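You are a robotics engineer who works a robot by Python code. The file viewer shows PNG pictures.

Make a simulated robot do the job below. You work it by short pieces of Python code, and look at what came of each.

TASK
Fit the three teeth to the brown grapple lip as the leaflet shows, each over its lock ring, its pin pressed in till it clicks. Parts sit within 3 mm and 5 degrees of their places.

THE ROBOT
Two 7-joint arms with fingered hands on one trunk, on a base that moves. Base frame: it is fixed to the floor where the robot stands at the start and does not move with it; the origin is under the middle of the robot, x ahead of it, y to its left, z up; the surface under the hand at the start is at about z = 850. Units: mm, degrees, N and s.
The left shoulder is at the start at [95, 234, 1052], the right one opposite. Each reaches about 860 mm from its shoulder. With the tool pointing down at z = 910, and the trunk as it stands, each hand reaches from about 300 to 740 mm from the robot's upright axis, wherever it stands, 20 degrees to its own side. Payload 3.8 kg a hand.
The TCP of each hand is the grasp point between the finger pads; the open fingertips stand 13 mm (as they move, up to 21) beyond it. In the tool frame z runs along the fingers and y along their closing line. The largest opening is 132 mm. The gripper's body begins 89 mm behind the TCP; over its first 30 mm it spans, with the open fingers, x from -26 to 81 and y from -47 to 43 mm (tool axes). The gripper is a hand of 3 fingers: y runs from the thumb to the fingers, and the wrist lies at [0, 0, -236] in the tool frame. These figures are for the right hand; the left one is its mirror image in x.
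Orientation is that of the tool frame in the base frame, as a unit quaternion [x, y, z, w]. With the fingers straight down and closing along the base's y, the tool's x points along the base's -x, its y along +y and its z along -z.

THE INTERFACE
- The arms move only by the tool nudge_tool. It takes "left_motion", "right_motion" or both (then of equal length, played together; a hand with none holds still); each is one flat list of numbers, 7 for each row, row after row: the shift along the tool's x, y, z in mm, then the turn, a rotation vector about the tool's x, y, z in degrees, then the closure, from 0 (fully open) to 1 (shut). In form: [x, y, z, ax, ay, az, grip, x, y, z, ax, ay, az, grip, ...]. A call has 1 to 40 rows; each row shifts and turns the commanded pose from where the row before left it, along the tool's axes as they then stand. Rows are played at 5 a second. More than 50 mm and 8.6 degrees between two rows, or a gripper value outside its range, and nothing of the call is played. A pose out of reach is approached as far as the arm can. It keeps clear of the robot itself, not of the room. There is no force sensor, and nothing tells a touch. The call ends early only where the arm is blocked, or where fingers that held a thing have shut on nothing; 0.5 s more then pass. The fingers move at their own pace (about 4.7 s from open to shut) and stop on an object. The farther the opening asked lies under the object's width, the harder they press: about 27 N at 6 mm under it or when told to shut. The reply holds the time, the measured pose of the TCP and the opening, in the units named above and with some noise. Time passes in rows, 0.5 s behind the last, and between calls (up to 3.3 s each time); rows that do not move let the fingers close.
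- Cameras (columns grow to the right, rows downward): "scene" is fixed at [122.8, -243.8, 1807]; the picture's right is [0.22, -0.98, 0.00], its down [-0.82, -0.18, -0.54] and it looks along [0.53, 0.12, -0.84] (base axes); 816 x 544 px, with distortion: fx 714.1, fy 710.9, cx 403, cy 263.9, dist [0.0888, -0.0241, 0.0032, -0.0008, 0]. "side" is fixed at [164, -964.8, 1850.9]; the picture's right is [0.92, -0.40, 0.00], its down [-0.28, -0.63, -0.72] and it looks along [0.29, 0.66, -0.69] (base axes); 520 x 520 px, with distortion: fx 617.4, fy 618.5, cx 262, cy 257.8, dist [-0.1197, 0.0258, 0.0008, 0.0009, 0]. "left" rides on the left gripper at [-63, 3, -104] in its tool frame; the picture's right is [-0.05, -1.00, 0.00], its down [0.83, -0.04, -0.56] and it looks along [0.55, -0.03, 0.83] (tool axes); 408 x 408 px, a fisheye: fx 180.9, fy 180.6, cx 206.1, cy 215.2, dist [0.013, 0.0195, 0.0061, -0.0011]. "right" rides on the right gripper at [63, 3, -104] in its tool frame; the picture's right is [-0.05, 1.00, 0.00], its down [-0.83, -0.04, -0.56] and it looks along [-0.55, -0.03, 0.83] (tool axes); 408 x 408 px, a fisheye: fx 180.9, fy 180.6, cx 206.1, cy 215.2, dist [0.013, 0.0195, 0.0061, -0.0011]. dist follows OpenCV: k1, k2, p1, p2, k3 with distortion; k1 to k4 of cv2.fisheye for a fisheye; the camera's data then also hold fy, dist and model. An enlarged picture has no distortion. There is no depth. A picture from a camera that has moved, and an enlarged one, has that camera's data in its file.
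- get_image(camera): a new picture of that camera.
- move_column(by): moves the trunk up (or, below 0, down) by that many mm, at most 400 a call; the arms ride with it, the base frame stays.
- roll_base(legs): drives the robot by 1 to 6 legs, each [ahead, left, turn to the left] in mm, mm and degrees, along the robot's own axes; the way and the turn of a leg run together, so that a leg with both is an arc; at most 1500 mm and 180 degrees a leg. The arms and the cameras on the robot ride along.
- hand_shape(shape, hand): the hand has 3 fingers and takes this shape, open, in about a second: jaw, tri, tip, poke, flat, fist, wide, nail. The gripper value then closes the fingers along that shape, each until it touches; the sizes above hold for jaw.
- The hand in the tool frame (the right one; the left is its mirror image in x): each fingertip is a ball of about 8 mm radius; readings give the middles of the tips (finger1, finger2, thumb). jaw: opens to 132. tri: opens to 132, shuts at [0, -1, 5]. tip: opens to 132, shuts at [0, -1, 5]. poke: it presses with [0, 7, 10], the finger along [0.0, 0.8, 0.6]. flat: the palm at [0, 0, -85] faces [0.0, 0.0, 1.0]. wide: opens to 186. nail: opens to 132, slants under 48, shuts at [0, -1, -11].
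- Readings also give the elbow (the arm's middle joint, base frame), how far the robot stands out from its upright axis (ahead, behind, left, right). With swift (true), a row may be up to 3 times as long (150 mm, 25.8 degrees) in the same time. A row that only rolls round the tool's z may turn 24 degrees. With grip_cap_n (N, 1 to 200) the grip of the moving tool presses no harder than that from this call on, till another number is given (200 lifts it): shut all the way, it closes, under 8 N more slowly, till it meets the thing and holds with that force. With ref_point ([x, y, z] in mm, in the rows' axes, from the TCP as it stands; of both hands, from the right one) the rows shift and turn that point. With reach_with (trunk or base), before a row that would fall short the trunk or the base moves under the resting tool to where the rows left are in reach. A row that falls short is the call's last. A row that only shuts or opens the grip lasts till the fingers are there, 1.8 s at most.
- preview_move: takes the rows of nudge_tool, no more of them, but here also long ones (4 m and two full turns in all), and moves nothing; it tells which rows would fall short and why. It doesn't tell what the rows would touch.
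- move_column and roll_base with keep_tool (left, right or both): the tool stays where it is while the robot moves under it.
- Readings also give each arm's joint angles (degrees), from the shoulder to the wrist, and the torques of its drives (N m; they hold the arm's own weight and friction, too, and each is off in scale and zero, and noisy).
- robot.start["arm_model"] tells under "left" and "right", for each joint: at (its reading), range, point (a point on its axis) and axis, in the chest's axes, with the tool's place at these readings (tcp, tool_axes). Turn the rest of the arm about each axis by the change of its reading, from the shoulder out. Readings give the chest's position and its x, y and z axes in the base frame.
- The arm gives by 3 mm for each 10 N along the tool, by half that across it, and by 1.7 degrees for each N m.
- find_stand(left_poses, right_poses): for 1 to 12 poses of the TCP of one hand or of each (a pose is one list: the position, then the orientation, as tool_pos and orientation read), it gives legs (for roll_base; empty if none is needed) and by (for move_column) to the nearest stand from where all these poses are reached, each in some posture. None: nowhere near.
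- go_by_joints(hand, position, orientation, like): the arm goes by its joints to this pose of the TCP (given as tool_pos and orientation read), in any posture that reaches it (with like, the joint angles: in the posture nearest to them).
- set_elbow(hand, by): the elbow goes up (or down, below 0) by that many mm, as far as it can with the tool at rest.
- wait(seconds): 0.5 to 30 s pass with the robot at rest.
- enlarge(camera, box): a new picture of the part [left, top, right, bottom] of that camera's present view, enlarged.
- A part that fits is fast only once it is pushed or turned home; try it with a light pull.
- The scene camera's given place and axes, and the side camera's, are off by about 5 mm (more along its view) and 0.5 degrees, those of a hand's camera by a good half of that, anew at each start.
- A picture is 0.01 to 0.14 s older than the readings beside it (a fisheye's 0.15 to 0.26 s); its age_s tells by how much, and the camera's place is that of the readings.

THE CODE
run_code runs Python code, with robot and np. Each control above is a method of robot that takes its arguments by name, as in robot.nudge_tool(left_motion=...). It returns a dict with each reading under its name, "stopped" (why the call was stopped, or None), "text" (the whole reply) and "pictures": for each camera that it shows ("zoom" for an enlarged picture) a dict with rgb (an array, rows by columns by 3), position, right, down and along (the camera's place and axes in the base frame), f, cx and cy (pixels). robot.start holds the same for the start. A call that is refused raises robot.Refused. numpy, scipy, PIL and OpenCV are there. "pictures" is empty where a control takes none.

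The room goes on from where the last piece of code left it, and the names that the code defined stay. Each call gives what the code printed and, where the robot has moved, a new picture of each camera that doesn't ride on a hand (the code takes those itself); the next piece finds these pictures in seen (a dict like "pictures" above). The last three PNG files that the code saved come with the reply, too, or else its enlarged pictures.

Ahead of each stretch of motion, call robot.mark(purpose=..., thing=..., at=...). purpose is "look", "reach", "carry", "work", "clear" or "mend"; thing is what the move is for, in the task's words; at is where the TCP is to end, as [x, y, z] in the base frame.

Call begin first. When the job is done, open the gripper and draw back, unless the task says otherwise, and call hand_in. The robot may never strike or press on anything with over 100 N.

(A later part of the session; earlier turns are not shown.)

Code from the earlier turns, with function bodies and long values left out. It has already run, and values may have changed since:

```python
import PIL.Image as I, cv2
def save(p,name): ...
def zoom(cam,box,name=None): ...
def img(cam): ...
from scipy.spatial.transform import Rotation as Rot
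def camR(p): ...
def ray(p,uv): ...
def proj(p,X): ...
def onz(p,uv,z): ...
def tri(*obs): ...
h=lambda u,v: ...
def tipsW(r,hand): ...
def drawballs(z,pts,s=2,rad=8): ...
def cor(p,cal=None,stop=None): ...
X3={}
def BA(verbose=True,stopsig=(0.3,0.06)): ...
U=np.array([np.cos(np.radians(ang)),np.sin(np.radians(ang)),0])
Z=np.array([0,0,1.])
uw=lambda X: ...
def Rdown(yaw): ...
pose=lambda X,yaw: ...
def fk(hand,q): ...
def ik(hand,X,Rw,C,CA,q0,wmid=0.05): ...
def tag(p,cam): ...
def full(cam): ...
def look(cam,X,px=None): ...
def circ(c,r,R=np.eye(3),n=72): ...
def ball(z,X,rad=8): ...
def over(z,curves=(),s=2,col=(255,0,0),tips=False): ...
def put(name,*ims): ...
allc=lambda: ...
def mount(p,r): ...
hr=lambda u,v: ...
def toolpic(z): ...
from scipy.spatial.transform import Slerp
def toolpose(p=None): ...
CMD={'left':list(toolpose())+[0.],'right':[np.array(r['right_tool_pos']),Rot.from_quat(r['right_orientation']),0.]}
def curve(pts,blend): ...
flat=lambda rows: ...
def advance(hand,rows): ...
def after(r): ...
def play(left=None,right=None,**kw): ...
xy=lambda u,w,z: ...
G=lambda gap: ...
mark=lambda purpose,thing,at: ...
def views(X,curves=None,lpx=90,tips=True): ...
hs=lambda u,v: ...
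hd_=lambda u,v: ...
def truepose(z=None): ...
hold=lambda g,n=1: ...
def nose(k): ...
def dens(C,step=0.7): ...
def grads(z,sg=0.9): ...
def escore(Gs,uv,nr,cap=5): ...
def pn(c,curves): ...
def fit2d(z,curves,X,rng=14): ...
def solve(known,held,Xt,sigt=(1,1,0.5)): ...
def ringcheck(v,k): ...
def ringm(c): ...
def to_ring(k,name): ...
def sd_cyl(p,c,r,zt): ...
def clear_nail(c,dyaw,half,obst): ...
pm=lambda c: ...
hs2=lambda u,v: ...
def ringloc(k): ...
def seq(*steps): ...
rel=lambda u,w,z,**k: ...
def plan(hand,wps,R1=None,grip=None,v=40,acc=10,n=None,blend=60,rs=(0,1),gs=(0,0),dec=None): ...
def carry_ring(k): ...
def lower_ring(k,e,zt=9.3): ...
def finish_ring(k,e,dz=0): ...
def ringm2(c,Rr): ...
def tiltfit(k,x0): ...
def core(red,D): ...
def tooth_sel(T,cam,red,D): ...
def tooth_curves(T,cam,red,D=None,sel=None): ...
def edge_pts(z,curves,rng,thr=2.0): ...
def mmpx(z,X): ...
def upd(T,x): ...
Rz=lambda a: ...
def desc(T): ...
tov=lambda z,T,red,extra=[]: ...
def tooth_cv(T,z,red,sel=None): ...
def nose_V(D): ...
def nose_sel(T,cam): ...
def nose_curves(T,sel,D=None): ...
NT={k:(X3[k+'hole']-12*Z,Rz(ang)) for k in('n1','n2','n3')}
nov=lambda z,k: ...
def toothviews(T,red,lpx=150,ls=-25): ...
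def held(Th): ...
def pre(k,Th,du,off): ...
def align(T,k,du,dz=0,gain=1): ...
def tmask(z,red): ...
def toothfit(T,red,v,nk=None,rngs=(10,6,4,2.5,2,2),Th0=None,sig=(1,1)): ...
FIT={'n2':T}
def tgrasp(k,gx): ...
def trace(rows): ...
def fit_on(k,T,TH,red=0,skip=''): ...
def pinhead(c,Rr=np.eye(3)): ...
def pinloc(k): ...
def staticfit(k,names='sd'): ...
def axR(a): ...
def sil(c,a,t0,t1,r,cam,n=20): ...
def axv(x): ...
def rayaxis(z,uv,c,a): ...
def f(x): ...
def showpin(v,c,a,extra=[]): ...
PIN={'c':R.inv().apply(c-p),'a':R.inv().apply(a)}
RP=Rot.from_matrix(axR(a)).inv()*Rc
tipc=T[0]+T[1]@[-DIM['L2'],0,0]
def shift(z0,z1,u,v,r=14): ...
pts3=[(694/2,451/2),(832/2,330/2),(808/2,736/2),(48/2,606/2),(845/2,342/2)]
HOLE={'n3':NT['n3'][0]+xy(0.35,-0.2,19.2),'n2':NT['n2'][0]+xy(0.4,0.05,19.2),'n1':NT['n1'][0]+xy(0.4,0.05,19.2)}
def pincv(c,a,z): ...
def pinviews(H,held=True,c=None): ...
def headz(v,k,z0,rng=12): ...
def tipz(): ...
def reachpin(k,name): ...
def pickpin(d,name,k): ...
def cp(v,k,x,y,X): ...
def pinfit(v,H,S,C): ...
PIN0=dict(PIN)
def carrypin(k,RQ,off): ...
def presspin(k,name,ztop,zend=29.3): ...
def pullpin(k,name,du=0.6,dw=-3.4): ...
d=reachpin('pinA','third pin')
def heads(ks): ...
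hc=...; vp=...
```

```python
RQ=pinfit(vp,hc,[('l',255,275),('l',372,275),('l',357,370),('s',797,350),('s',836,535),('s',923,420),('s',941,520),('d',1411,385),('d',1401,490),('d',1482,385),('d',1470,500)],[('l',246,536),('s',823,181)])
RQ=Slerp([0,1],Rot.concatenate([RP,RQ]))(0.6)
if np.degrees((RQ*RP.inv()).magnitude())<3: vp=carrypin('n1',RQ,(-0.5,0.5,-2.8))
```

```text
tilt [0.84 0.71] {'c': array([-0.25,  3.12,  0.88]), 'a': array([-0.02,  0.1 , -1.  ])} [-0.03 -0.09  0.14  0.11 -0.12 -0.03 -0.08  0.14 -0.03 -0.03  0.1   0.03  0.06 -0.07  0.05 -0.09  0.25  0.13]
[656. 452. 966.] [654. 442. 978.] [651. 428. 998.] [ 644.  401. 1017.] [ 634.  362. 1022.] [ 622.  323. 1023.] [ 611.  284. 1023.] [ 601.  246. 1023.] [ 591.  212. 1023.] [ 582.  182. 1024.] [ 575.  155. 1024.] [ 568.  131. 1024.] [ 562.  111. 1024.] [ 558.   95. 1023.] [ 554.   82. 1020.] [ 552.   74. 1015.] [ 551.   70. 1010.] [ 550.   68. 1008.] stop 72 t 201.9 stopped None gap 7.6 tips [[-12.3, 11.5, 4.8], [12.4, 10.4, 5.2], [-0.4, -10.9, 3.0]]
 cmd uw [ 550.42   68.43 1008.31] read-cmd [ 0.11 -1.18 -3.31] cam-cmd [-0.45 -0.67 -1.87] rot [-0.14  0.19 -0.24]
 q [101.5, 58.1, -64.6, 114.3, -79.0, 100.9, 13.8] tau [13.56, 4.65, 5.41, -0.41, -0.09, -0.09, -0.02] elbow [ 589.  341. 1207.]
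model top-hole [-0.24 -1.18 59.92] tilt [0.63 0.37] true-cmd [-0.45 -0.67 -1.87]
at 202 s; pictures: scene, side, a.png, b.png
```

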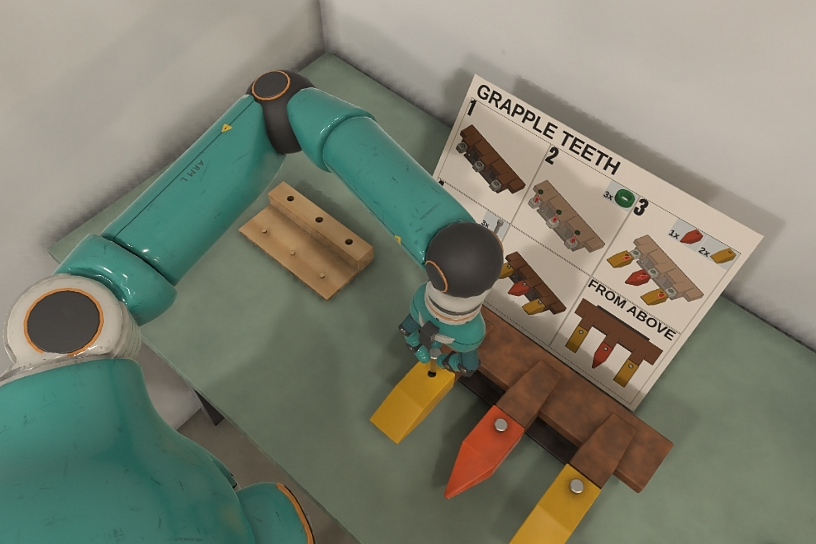

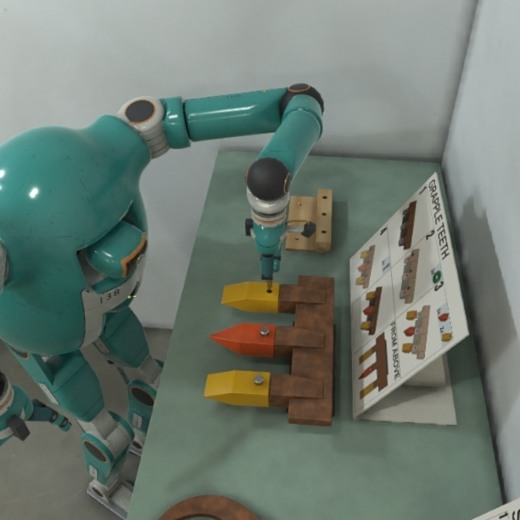

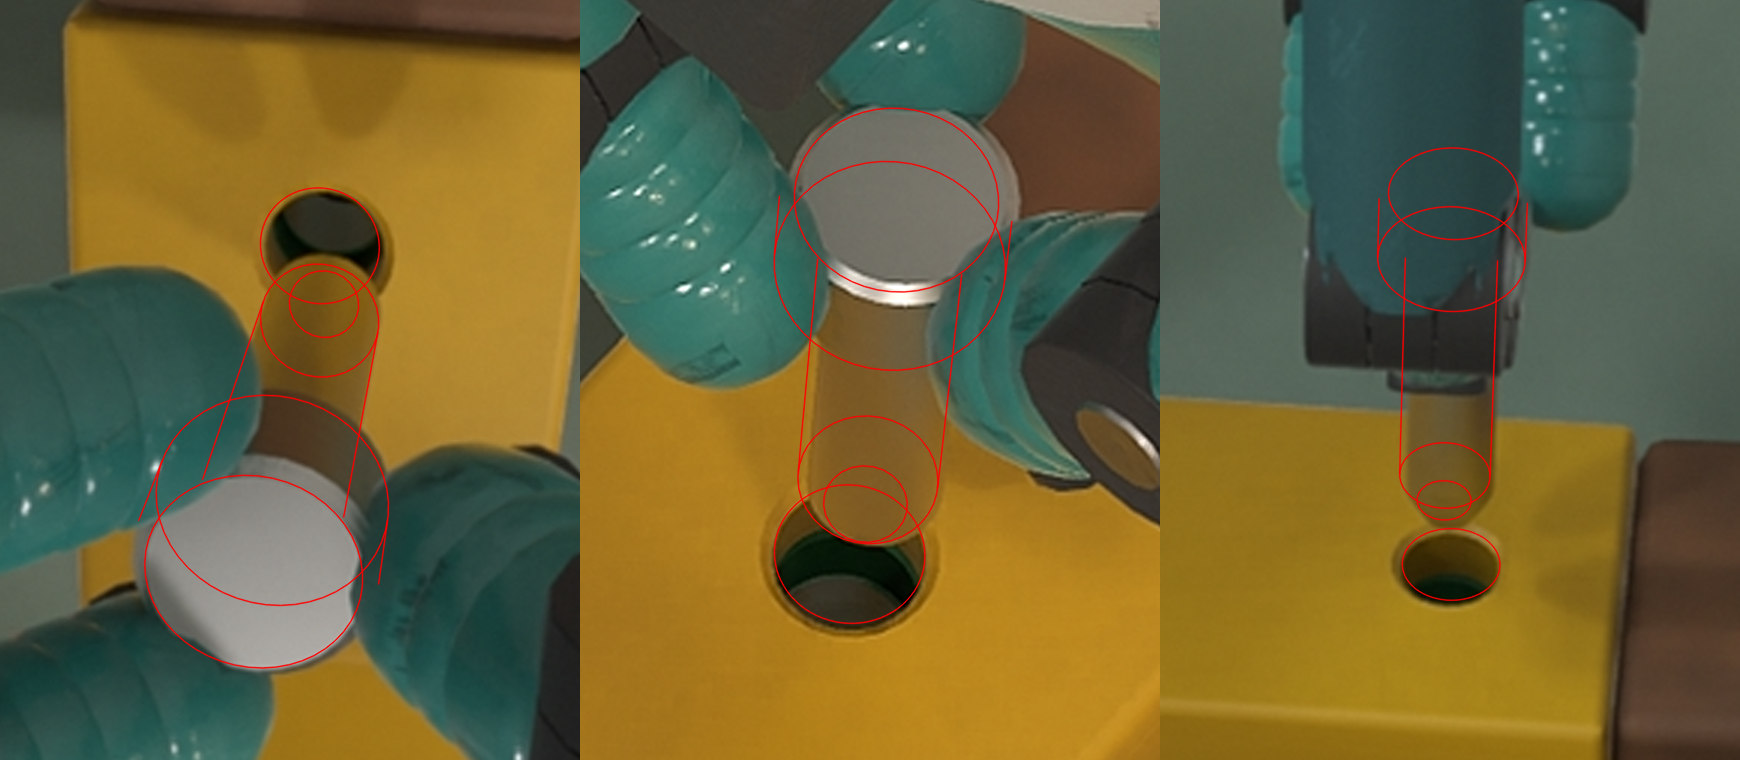

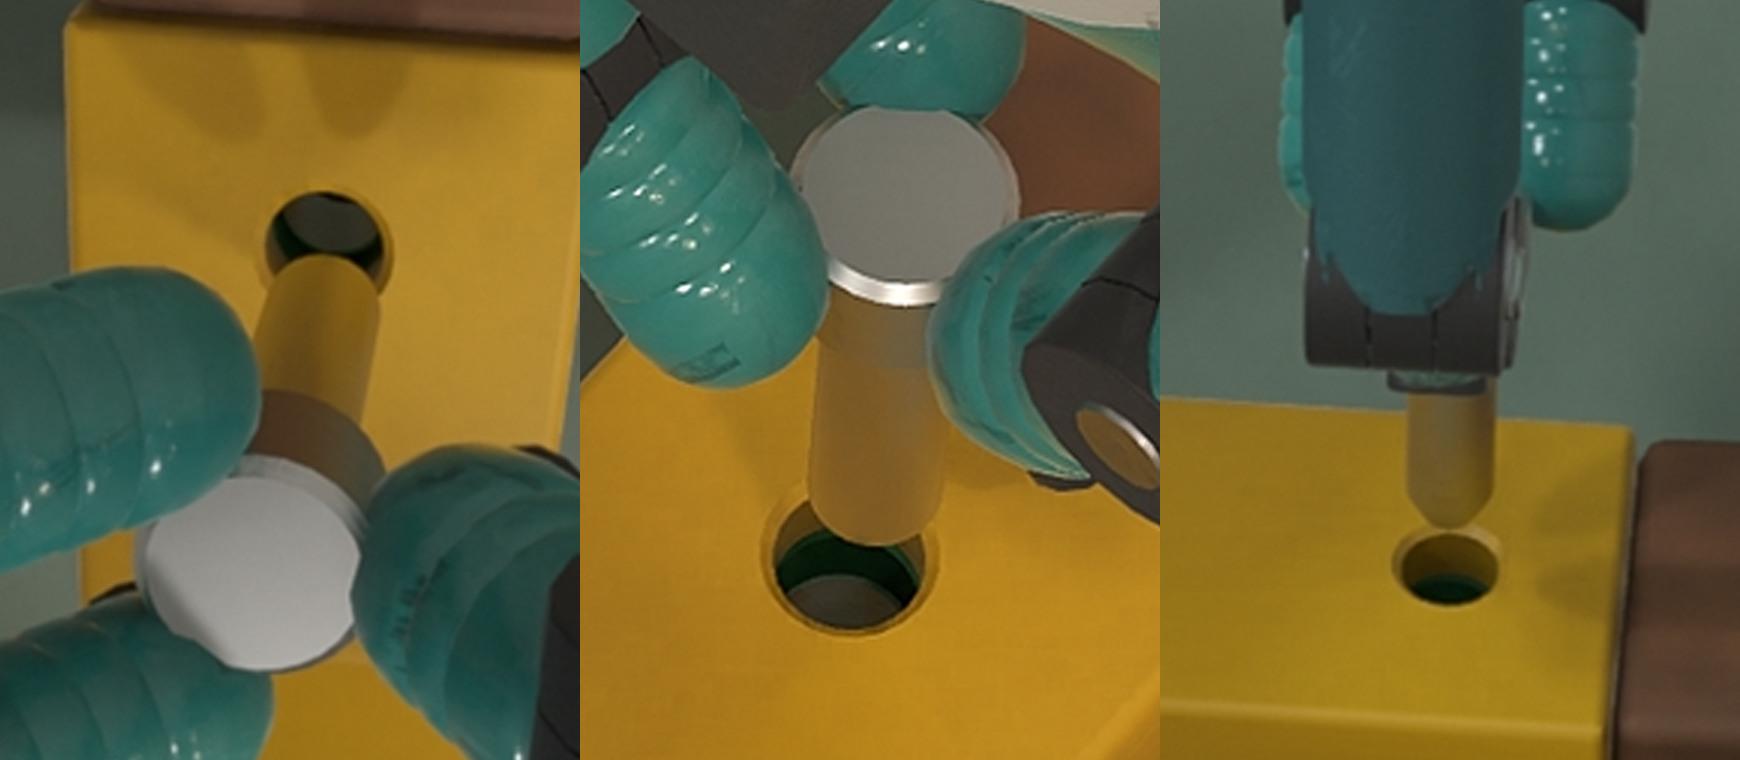

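```python
KK='n1';p0=CMD['left'][0]
r=play(seq(lambda:plan('left',[p0+xy(0,1.4,-5),p0+xy(0.4,1.4,-39)],v=5,acc=2.5,dec=2.5,blend=3)))
print(tipz());vp=pinviews(HOLE['n1']);X=headz(vp,'n1',26,12);e=uw(X-NT['n1'][0]-19.4*Z)
if 22<e[2]<29 and np.hypot(*e[:2])<1.5:
    vp=presspin('n1','third pin',e[2]+0.5,25)
```

```text
stop 73 t 204.4 stopped None gap 8.6 tips [[-11.6, 11.2, 4.3], [11.9, 8.8, 3.7], [-0.4, -10.9, 3.0]]
 cmd uw [550.82  69.83 969.31] read-cmd [-1.66 -1.97  1.09] cam-cmd [-1.42 -0.11  1.85] rot [-0.33 -0.05 -0.14]
 q [97.8, 57.6, -66.4, 115.8, -83.4, 98.0, 14.1] tau [9.59, 4.38, 2.23, -0.48, -0.19, -0.2, -0.07] elbow [ 591.  343. 1185.]
[array([10.88,  8.23, 21.6 ]), array([-12.63,   5.84,  21.68]), array([ -0.37, -13.87,  20.83])]
model top-hole [-0.81  0.79 24.63] tilt [0.39 0.55] true-cmd [-1.42 -0.11  1.85]
head top by scene, off nose axis [ 0.42 -0.6  26.77]
stop 74 t 209.4 stopped None gap 0.0 tips [[-12.1, 0.3, 1.7], [12.4, 0.7, 2.6], [-0.4, 3.3, -2.4]]
 cmd uw [551.28  71.87 951.72] read-cmd [-2.37 -7.24 12.48] cam-cmd [-2.51 -5.87 12.87] rot [-0.85 -0.46 -0.21]
 q [97.7, 58.1, -67.2, 116.2, -84.0, 96.1, 13.8] tau [0.86, 4.37, -5.67, 1.17, 0.22, 1.08, 0.01] elbow [ 593.  343. 1185.]
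[array([10.88, -6.38, 16.84]), array([-13.61,  -5.83,  15.68]), array([-0.86, -3.63, 21.01])]
model top-hole [-0.4  -0.05 10.8 ] tilt [0. 0.] true-cmd [-2.51 -5.87 12.87]
at 209 s; pictures: scene, side, a.png, b.png
```

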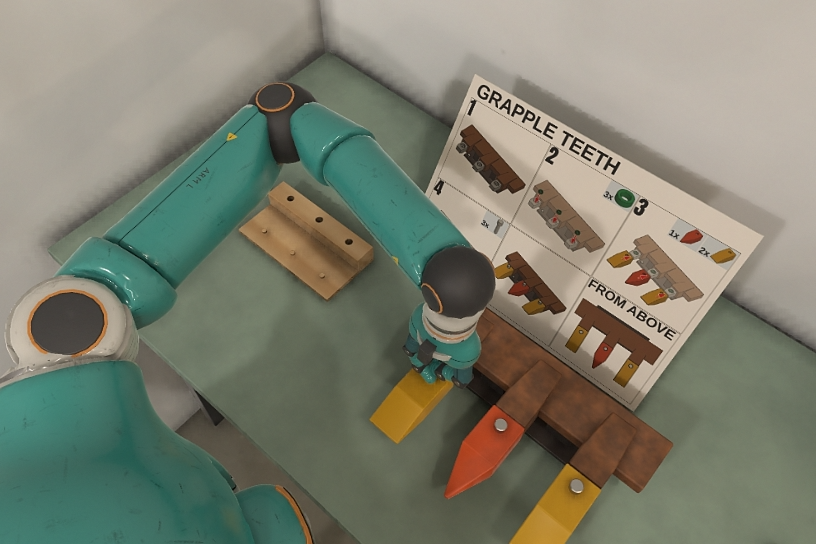

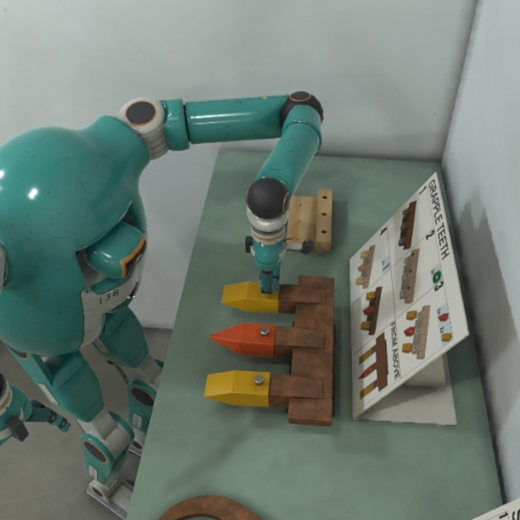

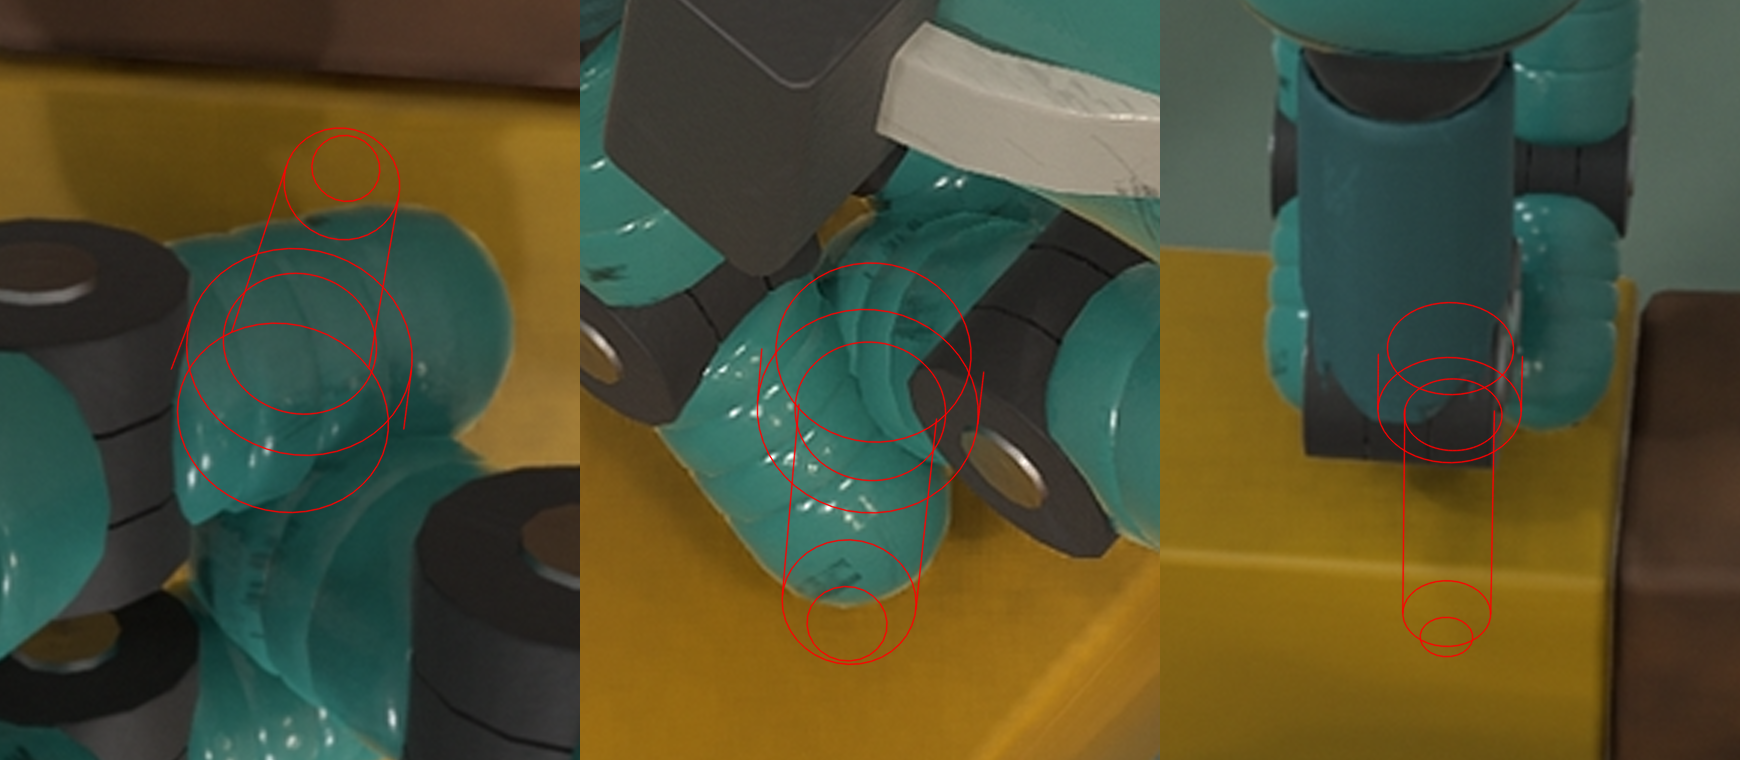

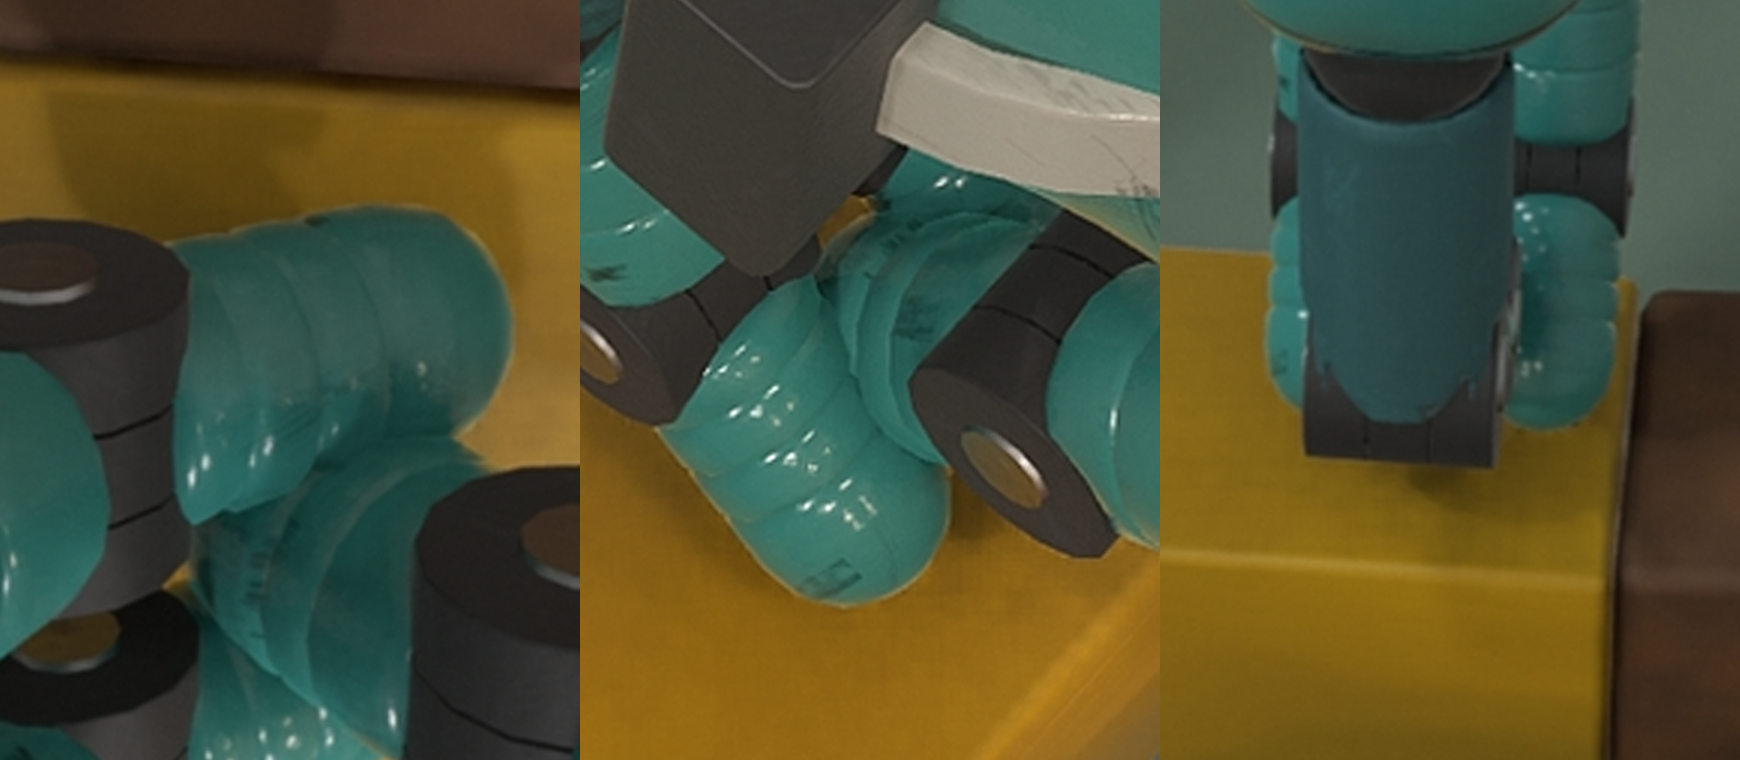

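```python
def pullpin(k,name,du=1.0,dw=-3.2,lift=2.2):
    n=NT[k][0];mark('work',name,n+36*Z)
    play(seq(lambda:plan('left',[n+xy(0.8,-0.7,45)],v=7,acc=4),lambda:plan('left',[n+xy(du,dw,46)],None,G(15),v=2,acc=2,n=3),
       lambda:plan('left',[n+xy(du,dw,35.3)],v=4,acc=2,dec=2),lambda:hold(1)),grip_cap_n=14);print(tipz())
    v0=pinviews(HOLE[k],False,n+30*Z);headz(v0,k,10.8,5)
    play(seq(rel(0,0,lift,v=1.2,acc=1.5)));print(tipz())
    v1=pinviews(HOLE[k],False,n+30*Z);headz(v1,k,10.8,5);return v0,v1
va,vp=pullpin('n1','third pin')
```

```text
stop 75 t 213.9 stopped None gap 7.8 tips [[-12.5, 11.6, 5.5], [12.2, 10.0, 5.1], [0.0, -10.0, 3.2]]
 cmd uw [551.08  68.87 962.02] read-cmd [-1.34 -0.8  -3.62] cam-cmd [-1.62 -1.81 -2.58] rot [-0.11 -0.1  -0.1 ]
 q [97.4, 57.8, -67.5, 116.1, -84.0, 96.5, 14.0] tau [13.79, 4.23, 5.36, -0.49, -0.14, -0.37, -0.04] elbow [ 592.  344. 1184.]
[array([12.07,  7.49,  8.45]), array([-12.64,   5.9 ,   8.58]), array([ -0.48, -14.21,   8.88])]
model top-hole [-0.4  -0.05 10.8 ] tilt [0. 0.] true-cmd [-1.62 -1.81 -2.58]
head top by scene, off nose axis [-0.05  0.08 10.98]
stop 76 t 214.8 stopped None gap 7.3 tips [[-12.5, 11.6, 5.5], [12.2, 10.0, 5.1], [0.0, -10.0, 3.2]]
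 cmd uw [551.08  68.87 964.22] read-cmd [-0.53 -0.81 -3.52] cam-cmd [-1.55 -0.81 -3.54] rot [-0.2   0.04 -0.16]
 q [97.5, 57.9, -67.4, 116.1, -83.8, 96.6, 14.0] tau [15.83, 5.52, 6.63, -0.57, -0.15, -0.05, -0.02] elbow [ 592.  344. 1184.]
[array([12.51,  7.96, 10.17]), array([-12.2 ,   6.41,  10.36]), array([ -0.06, -13.72,  10.67])]
model top-hole [-0.4  -0.05 10.8 ] tilt [0. 0.] true-cmd [-1.55 -0.81 -3.54]
head top by scene, off nose axis [-0.03  0.04 10.89]
at 215 s; pictures: scene, side, a.png, b.png
```

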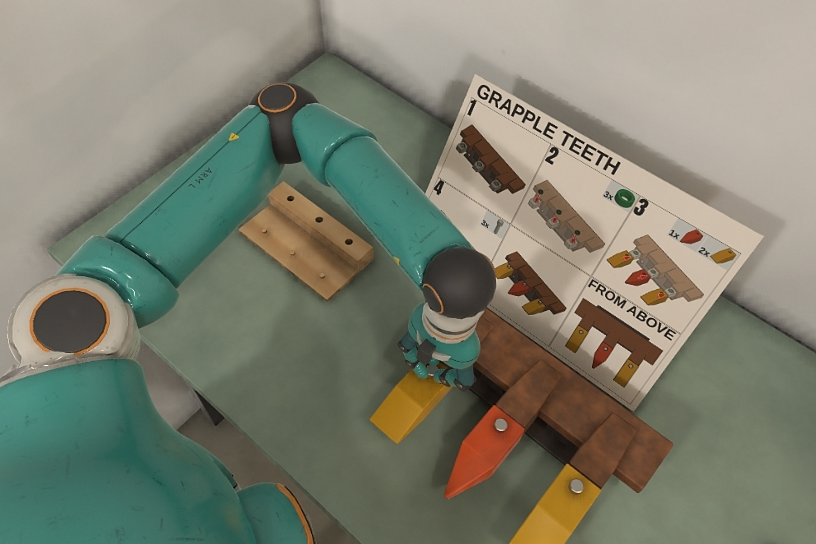

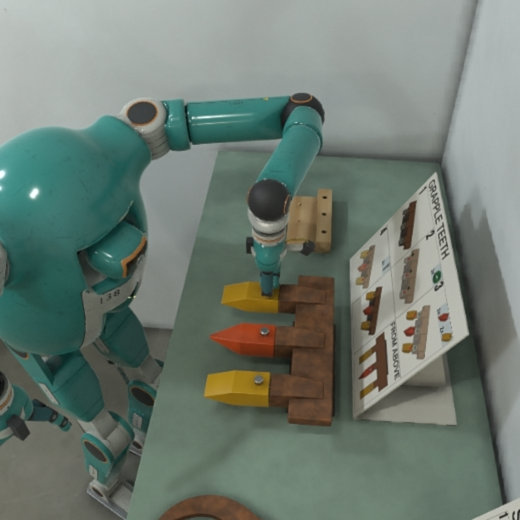

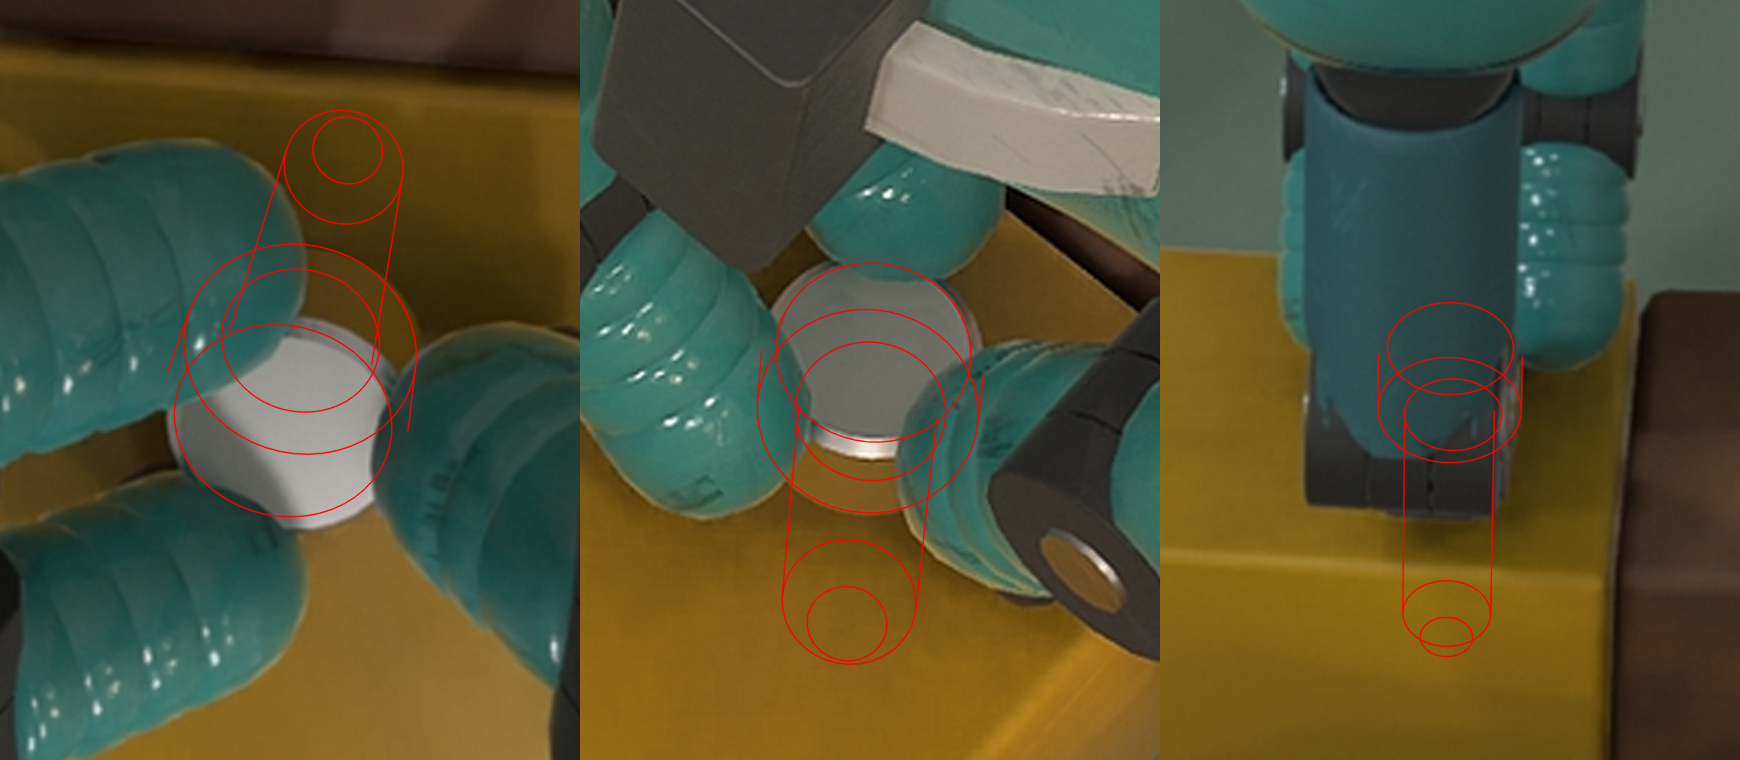

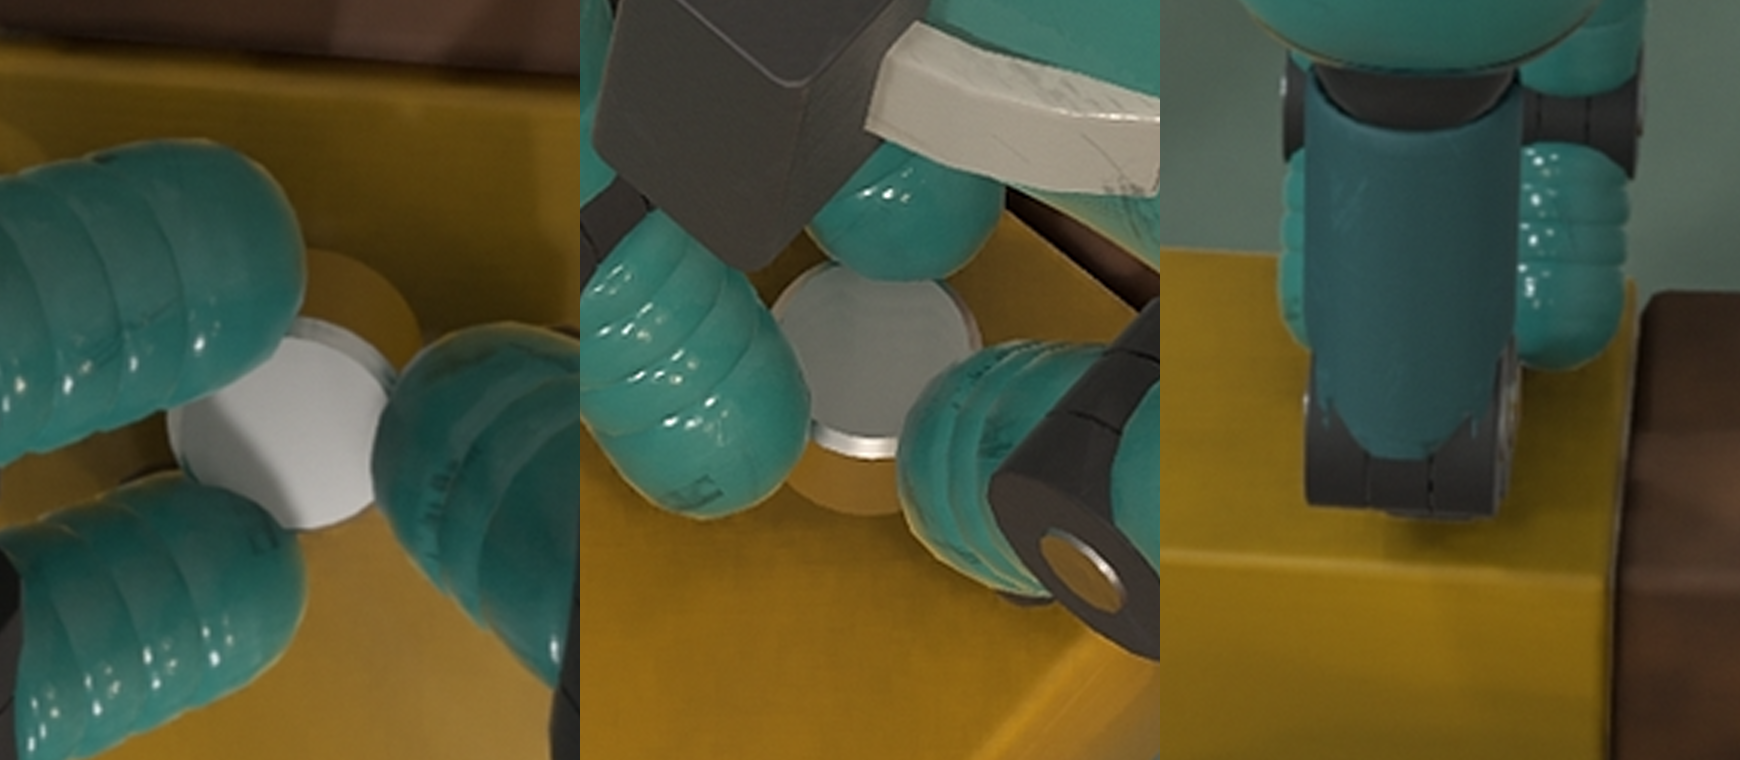

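```python
KK='n3';n=NT['n3'][0];p0=CMD['left'][0].copy()
zb_=look('side',FIT['n3'][0]-45*U)
mark('clear','third pin',p0+28*Z)
play(hold(G(15)))
mark('work','first pin',n+37*Z)
rows=seq(lambda:plan('left',[p0+32*Z,n+xy(1.0,-0.7,70),n+xy(1.0,-0.7,48)],RP,1,v=35,acc=8,dec=4,blend=25,gs=(0.4,0.8)),
   lambda:plan('left',[n+xy(1.5,0,23.5)],v=3,acc=3,dec=1.2),lambda:hold(1));trace(rows)
r=play(rows,grip_cap_n=200);print(tipz())
vp=pinviews(HOLE['n3'],False,n+30*Z)
zc_=look('side',FIT['n3'][0]-45*U);print([shift(zb_,zc_,*q)*mmpx(zb_,tipc) for q in pts3[1:4]])
put('a.png',over(zb_)[200:850],over(zc_)[200:850])
```

```text
stop 77 t 216.1 stopped None gap 15.2 tips [[-12.3, 14.8, 5.3], [12.0, 14.0, 4.8], [0.1, -14.7, 2.8]]
 cmd uw [551.08  68.87 964.22] read-cmd [-2.71 -1.22 -2.12] cam-cmd [-1.48 -0.38 -2.96] rot [-0.11 -0.08 -0.16]
 q [97.6, 57.9, -67.3, 116.1, -83.7, 96.7, 14.0] tau [13.67, 5.09, 5.36, -0.35, -0.02, -0.03, -0.06] elbow [ 593.  346. 1184.]
[551.  69. 969.] [551.  68. 982.] [551.  55. 995.] [551.  27. 996.] [551.  -6. 997.] [551. -38. 997.] [551. -67. 997.] [551. -92. 997.] [ 551. -113.  997.] [ 551. -131.  997.] [ 551. -144.  993.] [ 551. -148.  984.] [ 551. -148.  978.] [ 551. -148.  975.] [ 551. -148.  973.] [ 551. -148.  970.] [ 551. -148.  967.] [ 551. -148.  965.] [ 551. -148.  962.] [ 551. -148.  959.] [ 551. -148.  956.] [ 552. -148.  953.] [ 552. -148.  951.] [ 552. -148.  951.] [ 552. -148.  951.] stop 78 t 221.2 stopped None gap 0.0 tips [[-11.9, 1.0, 3.1], [11.9, 0.5, 1.9], [-0.4, -0.3, -0.3]]
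 cmd uw [ 551.59 -147.55  950.61] read-cmd [-1.52  0.04 15.49] cam-cmd [-1.79 -0.33 16.11] rot [-0.64 -0.45  0.01]
 q [109.5, 20.2, -71.8, 67.7, -87.7, 97.4, 4.8] tau [0.72, -2.9, -3.86, 1.3, 0.72, -2.42, 0.0] elbow [ 546.  130. 1183.]
[array([11.77,  1.08, 17.12]), array([-12.04,   0.49,  18.  ]), array([ 0.24, -0.47, 20.28])]
model top-hole [ 0.67  0.4  10.5 ] tilt [0. 0.] true-cmd [-1.79 -0.33 16.11]
[array([-9.42, 25.56]), array([-0.62,  0.32]), array([-0.5 , -1.23])]
at 221 s; pictures: scene, side, b.png
```

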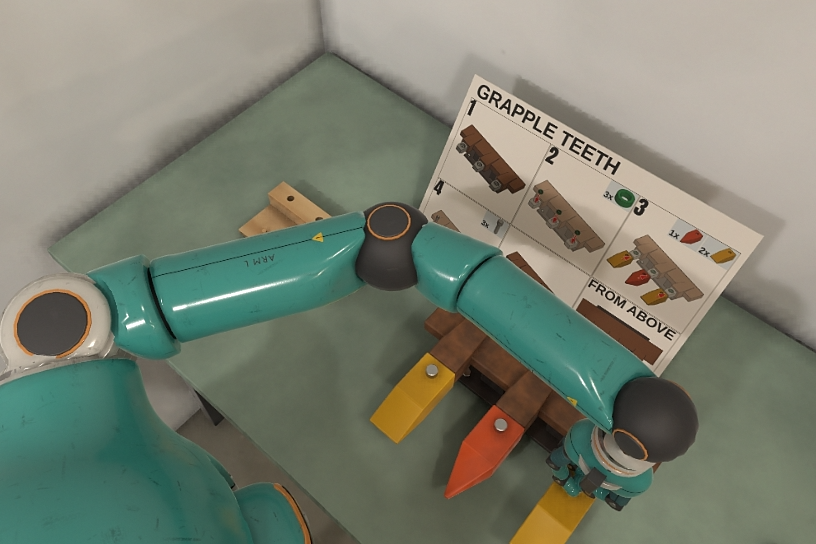

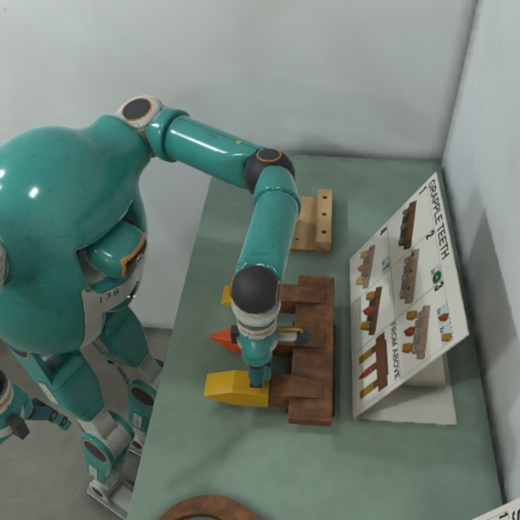

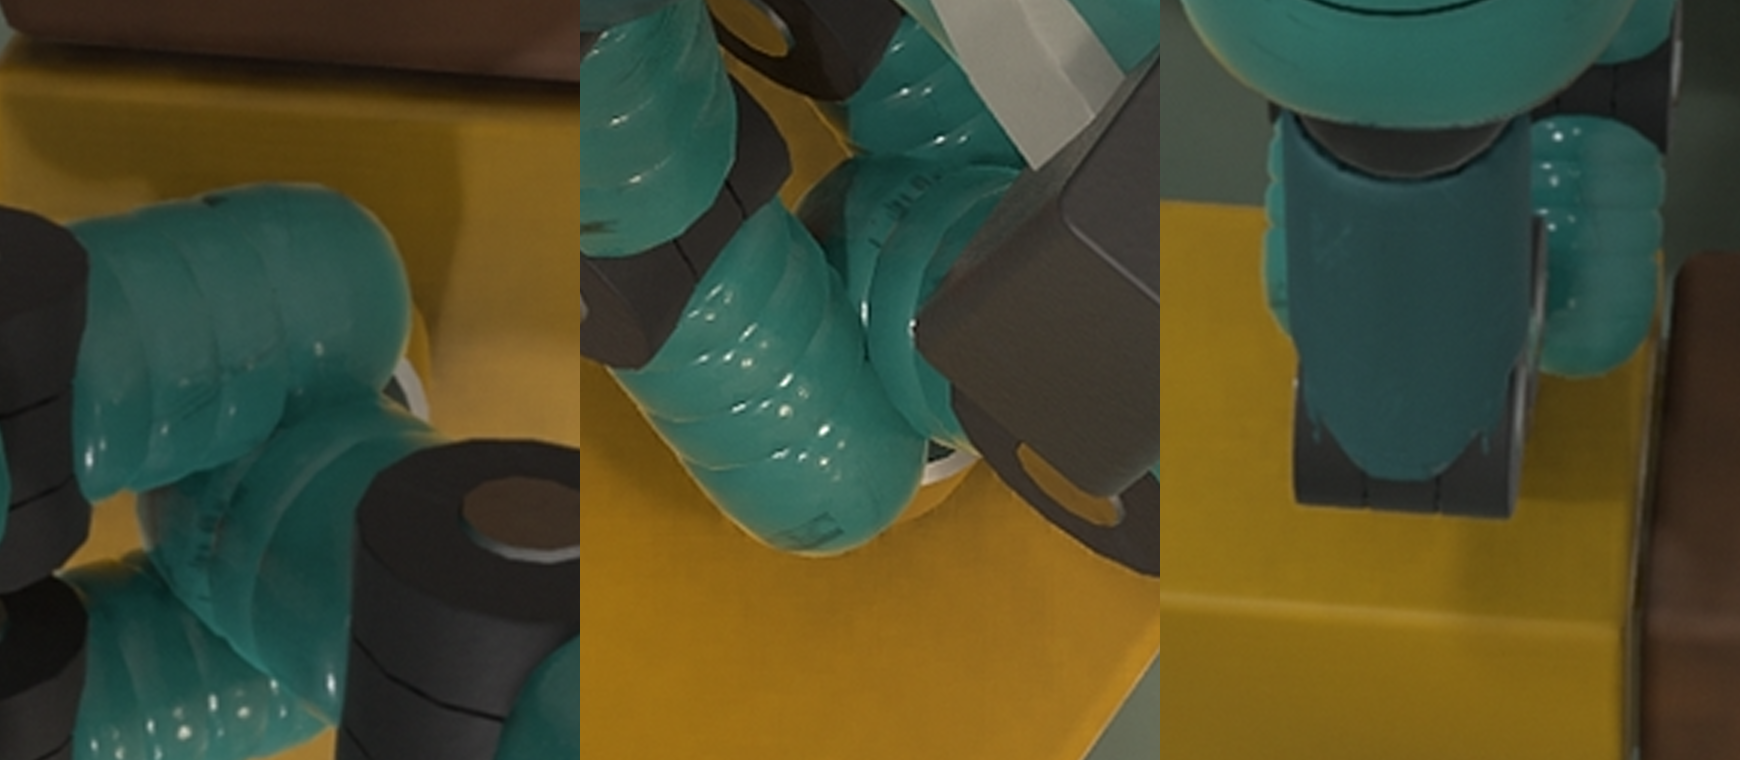

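```python
va,vp=pullpin('n3','first pin',0.6,-3.2)
zc_=look('side',FIT['n3'][0]-45*U);print([shift(zb_,zc_,*q)*mmpx(zb_,tipc) for q in pts3[2:4]])
```

```text
stop 79 t 225.7 stopped None gap 5.9 tips [[-11.5, 10.9, 5.3], [12.1, 10.2, 5.2], [0.4, -11.2, 4.5]]
 cmd uw [ 550.69 -150.75  962.41] read-cmd [-2.61 -1.42 -2.31] cam-cmd [-2.27  0.63 -1.48] rot [-0.1  -0.02 -0.18]
 q [109.4, 19.4, -72.2, 66.9, -87.5, 97.2, 4.6] tau [17.31, 4.91, 4.87, -0.18, 0.0, -0.03, -0.07] elbow [ 544.  129. 1184.]
[array([9.71, 7.67, 9.78]), array([-13.89,   7.04,   9.72]), array([ -2.25, -14.38,   8.69])]
model top-hole [ 0.67  0.4  10.5 ] tilt [0. 0.] true-cmd [-2.27  0.63 -1.48]
head top by scene, off nose axis [-0.    0.08  9.27]
stop 80 t 226.8 stopped None gap 6.0 tips [[-11.5, 10.9, 5.3], [12.1, 10.2, 5.2], [0.1, -9.3, 2.8]]
 cmd uw [ 550.69 -150.75  964.61] read-cmd [-2.94 -2.06 -3.41] cam-cmd [-2.76 -0.5  -3.36] rot [-0.12  0.01 -0.14]
 q [109.6, 19.3, -72.2, 66.6, -87.4, 97.3, 4.4] tau [18.93, 5.42, 5.77, -0.46, -0.2, -0.27, -0.09] elbow [ 546.  129. 1184.]
[array([ 9.29,  6.79, 10.48]), array([-14.31,   6.15,  10.44]), array([ -2.36, -13.52,  11.26])]
model top-hole [ 0.67  0.4  10.5 ] tilt [0. 0.] true-cmd [-2.76 -0.5  -3.36]
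head top by scene, off nose axis [-0.    0.05  9.49]
[array([-0.12, -0.08]), array([-0.03, -0.02])]
at 227 s; pictures: scene, side, a.png, b.png
```

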